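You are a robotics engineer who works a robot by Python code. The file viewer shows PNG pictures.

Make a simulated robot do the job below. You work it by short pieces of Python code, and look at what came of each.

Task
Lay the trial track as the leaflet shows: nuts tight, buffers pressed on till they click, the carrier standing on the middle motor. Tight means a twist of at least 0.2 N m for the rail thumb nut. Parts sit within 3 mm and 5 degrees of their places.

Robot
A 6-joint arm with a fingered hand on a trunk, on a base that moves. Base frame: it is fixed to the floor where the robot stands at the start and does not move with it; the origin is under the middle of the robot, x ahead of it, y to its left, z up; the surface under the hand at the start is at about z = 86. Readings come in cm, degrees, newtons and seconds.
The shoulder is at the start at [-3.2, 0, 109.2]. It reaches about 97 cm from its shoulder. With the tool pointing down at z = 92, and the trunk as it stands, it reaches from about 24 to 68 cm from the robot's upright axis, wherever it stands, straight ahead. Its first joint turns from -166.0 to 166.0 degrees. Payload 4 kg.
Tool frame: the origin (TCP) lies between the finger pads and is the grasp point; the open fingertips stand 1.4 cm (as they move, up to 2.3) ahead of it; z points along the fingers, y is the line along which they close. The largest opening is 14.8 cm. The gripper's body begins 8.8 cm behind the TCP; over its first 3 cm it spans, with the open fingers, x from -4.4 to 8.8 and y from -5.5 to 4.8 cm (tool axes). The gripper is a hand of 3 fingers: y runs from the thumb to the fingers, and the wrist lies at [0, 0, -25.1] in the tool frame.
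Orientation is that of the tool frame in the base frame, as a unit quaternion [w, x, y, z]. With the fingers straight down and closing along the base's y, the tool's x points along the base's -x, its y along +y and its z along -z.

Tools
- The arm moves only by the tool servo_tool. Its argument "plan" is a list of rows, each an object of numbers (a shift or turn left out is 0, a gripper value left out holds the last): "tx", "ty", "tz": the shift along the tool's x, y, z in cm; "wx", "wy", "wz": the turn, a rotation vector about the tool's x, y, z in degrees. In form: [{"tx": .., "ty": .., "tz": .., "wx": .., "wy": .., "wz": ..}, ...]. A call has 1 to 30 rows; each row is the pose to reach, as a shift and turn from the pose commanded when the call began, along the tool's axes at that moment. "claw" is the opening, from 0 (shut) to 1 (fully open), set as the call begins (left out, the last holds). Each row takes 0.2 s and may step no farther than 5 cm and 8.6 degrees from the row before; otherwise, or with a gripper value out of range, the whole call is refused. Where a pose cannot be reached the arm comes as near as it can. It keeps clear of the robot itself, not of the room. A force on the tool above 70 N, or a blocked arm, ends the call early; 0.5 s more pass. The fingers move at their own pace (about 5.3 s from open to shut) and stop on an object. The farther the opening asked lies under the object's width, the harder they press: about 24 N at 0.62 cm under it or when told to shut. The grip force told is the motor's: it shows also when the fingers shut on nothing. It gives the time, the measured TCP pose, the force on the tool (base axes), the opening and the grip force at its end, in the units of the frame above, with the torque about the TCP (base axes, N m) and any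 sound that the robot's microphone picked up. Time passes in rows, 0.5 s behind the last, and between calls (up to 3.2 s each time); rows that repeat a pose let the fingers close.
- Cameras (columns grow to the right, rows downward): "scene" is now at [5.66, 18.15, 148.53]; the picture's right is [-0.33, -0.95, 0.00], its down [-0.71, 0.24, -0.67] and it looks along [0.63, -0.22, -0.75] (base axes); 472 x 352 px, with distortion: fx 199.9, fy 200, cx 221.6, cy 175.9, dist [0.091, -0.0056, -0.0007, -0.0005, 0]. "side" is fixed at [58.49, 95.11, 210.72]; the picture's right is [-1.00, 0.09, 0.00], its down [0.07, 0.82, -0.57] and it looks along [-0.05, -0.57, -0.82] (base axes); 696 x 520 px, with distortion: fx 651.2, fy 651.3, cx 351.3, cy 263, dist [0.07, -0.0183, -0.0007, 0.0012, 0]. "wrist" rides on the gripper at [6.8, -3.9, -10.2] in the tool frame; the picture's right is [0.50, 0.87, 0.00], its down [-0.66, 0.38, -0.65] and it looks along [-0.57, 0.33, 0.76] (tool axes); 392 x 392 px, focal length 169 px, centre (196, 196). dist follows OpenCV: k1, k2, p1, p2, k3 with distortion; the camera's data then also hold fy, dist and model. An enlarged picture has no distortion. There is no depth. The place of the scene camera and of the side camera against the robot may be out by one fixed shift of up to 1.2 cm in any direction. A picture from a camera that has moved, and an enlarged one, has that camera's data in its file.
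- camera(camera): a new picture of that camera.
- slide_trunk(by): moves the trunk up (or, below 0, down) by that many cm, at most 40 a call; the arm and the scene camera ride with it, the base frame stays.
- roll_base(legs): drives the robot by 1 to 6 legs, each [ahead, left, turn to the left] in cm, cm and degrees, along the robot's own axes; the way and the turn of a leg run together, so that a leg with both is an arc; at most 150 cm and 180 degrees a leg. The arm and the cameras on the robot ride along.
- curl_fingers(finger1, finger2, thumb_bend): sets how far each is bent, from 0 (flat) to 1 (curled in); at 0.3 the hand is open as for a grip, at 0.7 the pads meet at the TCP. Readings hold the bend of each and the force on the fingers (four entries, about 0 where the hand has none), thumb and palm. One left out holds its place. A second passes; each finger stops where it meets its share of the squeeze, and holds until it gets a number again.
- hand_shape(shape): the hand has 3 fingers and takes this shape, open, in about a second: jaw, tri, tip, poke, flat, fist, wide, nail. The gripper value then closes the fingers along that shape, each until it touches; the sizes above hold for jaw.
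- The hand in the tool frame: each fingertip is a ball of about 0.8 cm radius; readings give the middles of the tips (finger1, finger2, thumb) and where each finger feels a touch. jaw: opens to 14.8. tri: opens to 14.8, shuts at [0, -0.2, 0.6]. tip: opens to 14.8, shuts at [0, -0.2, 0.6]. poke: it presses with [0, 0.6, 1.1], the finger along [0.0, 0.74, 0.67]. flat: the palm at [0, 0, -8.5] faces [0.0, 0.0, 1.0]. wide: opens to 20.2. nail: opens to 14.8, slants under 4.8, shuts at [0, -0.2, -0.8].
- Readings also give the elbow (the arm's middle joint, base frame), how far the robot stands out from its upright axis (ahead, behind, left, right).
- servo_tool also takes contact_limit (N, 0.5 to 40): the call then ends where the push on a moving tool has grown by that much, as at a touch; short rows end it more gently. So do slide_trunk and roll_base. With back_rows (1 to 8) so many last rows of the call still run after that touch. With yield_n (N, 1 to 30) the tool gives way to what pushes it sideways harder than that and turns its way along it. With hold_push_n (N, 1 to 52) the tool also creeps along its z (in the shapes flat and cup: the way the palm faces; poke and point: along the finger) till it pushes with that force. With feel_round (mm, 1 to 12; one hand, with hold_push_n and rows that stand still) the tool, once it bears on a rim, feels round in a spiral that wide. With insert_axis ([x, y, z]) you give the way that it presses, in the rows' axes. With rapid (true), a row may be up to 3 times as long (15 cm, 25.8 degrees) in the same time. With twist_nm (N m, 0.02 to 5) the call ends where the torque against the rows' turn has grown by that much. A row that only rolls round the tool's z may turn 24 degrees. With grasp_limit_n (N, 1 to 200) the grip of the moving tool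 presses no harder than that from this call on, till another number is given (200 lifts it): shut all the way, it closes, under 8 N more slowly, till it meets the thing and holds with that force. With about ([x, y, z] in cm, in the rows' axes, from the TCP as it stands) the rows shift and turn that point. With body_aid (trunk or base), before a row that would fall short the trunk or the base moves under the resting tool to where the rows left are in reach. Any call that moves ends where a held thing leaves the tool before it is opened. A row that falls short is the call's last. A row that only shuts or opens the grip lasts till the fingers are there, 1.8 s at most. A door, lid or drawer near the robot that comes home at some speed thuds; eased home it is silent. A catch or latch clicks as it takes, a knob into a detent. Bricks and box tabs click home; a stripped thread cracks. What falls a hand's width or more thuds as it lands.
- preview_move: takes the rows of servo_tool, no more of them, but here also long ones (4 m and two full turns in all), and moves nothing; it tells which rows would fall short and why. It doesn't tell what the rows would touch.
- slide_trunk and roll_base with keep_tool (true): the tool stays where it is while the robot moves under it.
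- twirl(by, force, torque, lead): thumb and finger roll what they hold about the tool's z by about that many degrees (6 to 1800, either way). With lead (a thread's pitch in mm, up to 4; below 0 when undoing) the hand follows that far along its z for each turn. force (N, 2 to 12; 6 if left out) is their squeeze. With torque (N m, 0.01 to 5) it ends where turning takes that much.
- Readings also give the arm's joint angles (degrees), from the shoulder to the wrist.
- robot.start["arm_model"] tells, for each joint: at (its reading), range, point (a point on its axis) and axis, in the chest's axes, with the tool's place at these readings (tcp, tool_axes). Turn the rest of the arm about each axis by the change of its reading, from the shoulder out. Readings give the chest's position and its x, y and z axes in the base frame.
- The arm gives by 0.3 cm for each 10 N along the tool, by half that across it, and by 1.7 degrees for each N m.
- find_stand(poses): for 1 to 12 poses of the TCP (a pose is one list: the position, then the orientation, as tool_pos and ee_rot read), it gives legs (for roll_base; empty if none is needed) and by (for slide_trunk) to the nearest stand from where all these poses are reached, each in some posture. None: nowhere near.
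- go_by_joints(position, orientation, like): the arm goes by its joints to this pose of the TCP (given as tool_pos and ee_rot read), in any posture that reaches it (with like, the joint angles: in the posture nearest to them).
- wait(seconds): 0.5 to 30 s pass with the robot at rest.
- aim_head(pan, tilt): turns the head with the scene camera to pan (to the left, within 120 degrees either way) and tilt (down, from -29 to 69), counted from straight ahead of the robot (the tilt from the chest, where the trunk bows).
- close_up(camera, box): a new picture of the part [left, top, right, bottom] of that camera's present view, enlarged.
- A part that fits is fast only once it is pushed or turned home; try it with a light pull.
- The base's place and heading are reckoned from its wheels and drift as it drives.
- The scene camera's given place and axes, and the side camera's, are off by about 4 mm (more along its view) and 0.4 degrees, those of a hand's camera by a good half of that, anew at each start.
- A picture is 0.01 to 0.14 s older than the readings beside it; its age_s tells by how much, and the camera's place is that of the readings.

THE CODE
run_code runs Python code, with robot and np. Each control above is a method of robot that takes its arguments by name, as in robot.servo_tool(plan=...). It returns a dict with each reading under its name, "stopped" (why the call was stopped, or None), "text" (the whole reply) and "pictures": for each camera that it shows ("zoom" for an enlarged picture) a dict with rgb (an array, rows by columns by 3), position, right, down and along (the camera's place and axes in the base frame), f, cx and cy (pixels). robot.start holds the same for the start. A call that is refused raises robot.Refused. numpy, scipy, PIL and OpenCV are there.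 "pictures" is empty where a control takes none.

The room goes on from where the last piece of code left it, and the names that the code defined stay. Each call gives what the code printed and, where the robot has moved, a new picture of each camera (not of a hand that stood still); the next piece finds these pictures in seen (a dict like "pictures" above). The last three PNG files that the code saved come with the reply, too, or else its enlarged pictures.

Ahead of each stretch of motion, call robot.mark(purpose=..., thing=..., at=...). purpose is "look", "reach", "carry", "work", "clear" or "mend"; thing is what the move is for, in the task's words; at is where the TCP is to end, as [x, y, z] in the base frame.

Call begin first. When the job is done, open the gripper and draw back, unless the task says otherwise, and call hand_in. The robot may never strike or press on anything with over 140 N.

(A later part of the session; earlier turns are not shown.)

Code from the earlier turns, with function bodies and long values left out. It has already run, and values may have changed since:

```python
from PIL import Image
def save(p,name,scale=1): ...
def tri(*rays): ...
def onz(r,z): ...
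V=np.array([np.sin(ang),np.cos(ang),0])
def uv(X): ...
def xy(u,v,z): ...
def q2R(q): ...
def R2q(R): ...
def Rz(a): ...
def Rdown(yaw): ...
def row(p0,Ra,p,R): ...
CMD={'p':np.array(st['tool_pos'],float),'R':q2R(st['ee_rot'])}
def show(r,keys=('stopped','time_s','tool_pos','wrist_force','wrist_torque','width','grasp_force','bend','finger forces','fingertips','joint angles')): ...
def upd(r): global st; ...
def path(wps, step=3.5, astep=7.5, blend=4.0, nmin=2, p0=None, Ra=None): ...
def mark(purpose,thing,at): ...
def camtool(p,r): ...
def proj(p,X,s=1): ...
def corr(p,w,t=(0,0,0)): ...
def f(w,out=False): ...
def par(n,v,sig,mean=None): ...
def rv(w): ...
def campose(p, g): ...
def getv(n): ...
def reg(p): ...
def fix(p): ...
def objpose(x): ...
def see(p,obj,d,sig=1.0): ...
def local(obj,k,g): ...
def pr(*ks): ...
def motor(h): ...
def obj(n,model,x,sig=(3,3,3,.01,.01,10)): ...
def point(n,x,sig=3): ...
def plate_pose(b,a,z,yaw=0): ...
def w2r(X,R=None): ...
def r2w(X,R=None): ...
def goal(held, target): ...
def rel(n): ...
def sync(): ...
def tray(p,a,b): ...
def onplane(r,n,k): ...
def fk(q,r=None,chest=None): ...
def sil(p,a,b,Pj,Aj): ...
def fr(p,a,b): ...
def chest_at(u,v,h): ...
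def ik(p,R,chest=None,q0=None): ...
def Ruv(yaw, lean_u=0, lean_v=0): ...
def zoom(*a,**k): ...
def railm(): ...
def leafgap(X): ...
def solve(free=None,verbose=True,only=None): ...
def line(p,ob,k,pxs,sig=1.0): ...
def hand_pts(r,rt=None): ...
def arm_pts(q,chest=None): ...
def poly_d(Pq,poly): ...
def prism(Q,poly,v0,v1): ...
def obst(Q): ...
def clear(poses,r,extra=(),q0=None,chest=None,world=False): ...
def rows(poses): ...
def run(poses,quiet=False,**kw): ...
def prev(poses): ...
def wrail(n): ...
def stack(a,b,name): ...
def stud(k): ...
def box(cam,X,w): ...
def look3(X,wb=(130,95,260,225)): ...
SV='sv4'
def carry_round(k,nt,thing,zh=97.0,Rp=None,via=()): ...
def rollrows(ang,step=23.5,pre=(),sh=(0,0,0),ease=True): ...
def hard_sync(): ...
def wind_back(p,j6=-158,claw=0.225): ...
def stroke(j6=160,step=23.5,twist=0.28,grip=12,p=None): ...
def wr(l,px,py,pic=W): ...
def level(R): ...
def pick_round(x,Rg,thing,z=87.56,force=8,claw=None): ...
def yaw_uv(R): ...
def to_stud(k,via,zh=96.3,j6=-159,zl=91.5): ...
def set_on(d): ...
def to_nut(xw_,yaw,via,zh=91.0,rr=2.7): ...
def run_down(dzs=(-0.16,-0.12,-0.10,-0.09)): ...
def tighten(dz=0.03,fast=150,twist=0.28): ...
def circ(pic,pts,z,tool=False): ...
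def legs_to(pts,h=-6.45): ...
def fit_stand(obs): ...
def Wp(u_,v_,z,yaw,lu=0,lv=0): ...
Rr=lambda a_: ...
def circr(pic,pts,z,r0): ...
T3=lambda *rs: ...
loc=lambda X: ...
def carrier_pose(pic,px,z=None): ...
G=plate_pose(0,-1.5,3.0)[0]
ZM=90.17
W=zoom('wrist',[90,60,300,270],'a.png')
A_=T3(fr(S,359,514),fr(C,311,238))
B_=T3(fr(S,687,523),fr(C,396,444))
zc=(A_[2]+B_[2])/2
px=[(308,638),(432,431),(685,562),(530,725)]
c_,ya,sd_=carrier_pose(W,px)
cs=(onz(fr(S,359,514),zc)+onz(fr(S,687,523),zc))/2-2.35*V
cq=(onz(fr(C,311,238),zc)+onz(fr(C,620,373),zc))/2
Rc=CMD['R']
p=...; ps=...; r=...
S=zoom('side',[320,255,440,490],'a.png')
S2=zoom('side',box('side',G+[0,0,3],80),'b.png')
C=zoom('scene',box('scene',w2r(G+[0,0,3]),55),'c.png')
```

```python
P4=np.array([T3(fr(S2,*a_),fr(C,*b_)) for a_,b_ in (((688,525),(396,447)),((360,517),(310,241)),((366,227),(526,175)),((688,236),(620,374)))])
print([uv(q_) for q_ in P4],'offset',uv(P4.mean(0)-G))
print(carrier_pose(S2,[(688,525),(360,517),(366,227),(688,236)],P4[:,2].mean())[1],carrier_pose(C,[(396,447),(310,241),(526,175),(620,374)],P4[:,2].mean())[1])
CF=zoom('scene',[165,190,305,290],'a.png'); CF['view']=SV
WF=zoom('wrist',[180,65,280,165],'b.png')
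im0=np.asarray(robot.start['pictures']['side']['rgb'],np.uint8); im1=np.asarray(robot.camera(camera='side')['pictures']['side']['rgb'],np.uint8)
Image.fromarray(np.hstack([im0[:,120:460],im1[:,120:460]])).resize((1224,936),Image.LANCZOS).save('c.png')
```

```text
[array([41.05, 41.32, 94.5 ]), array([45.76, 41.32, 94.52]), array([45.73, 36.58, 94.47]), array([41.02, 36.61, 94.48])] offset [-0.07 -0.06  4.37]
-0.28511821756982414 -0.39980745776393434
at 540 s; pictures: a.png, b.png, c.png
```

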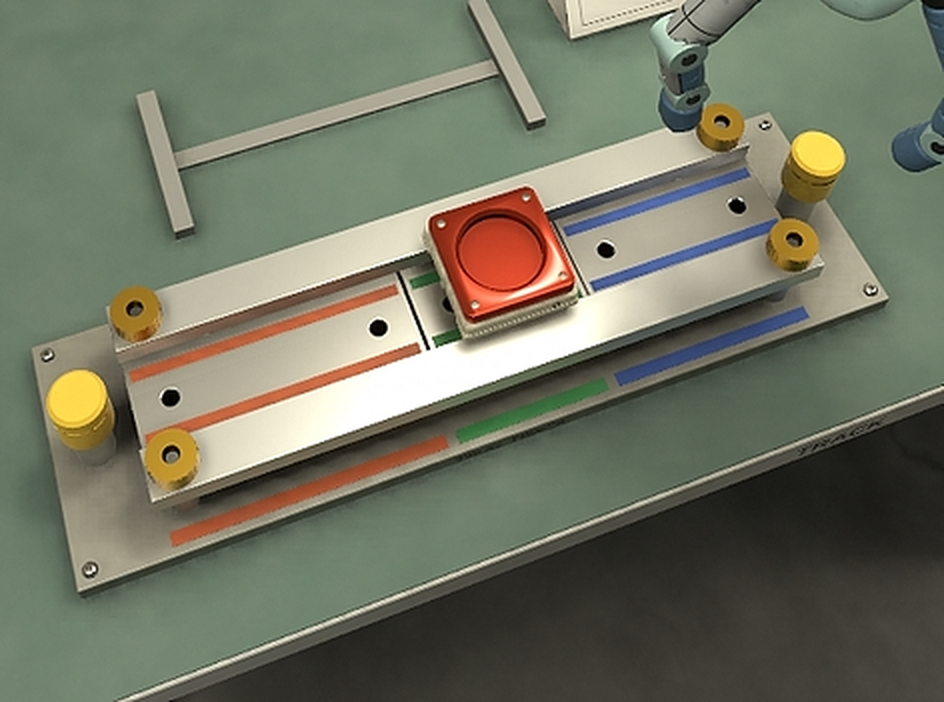

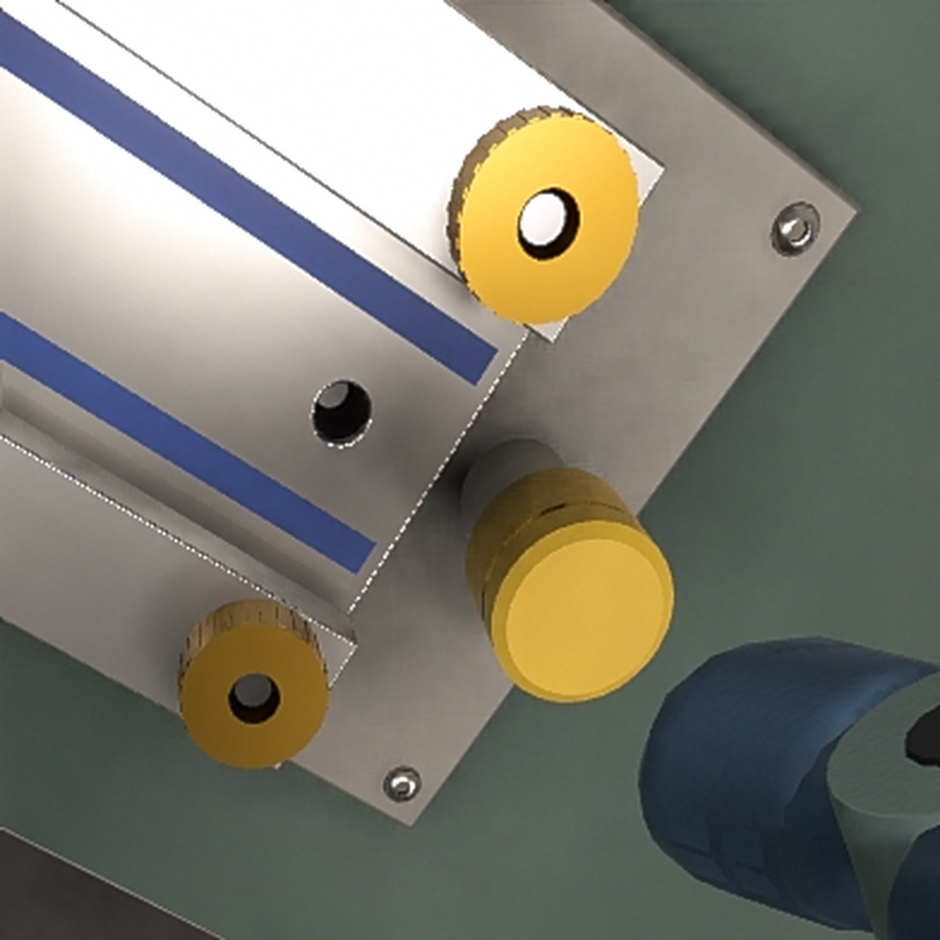

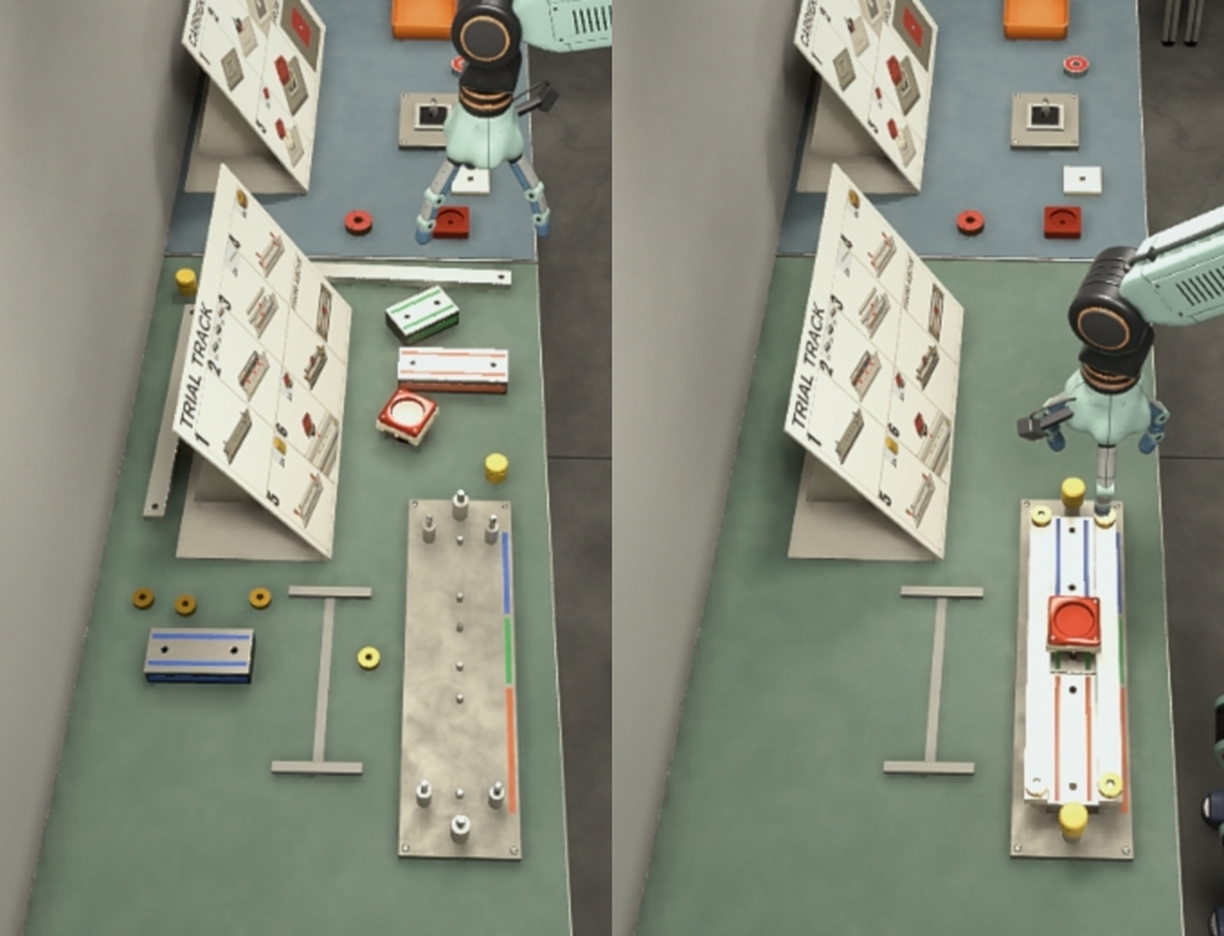

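Request:
hand_in()

```text
Handed in.
```

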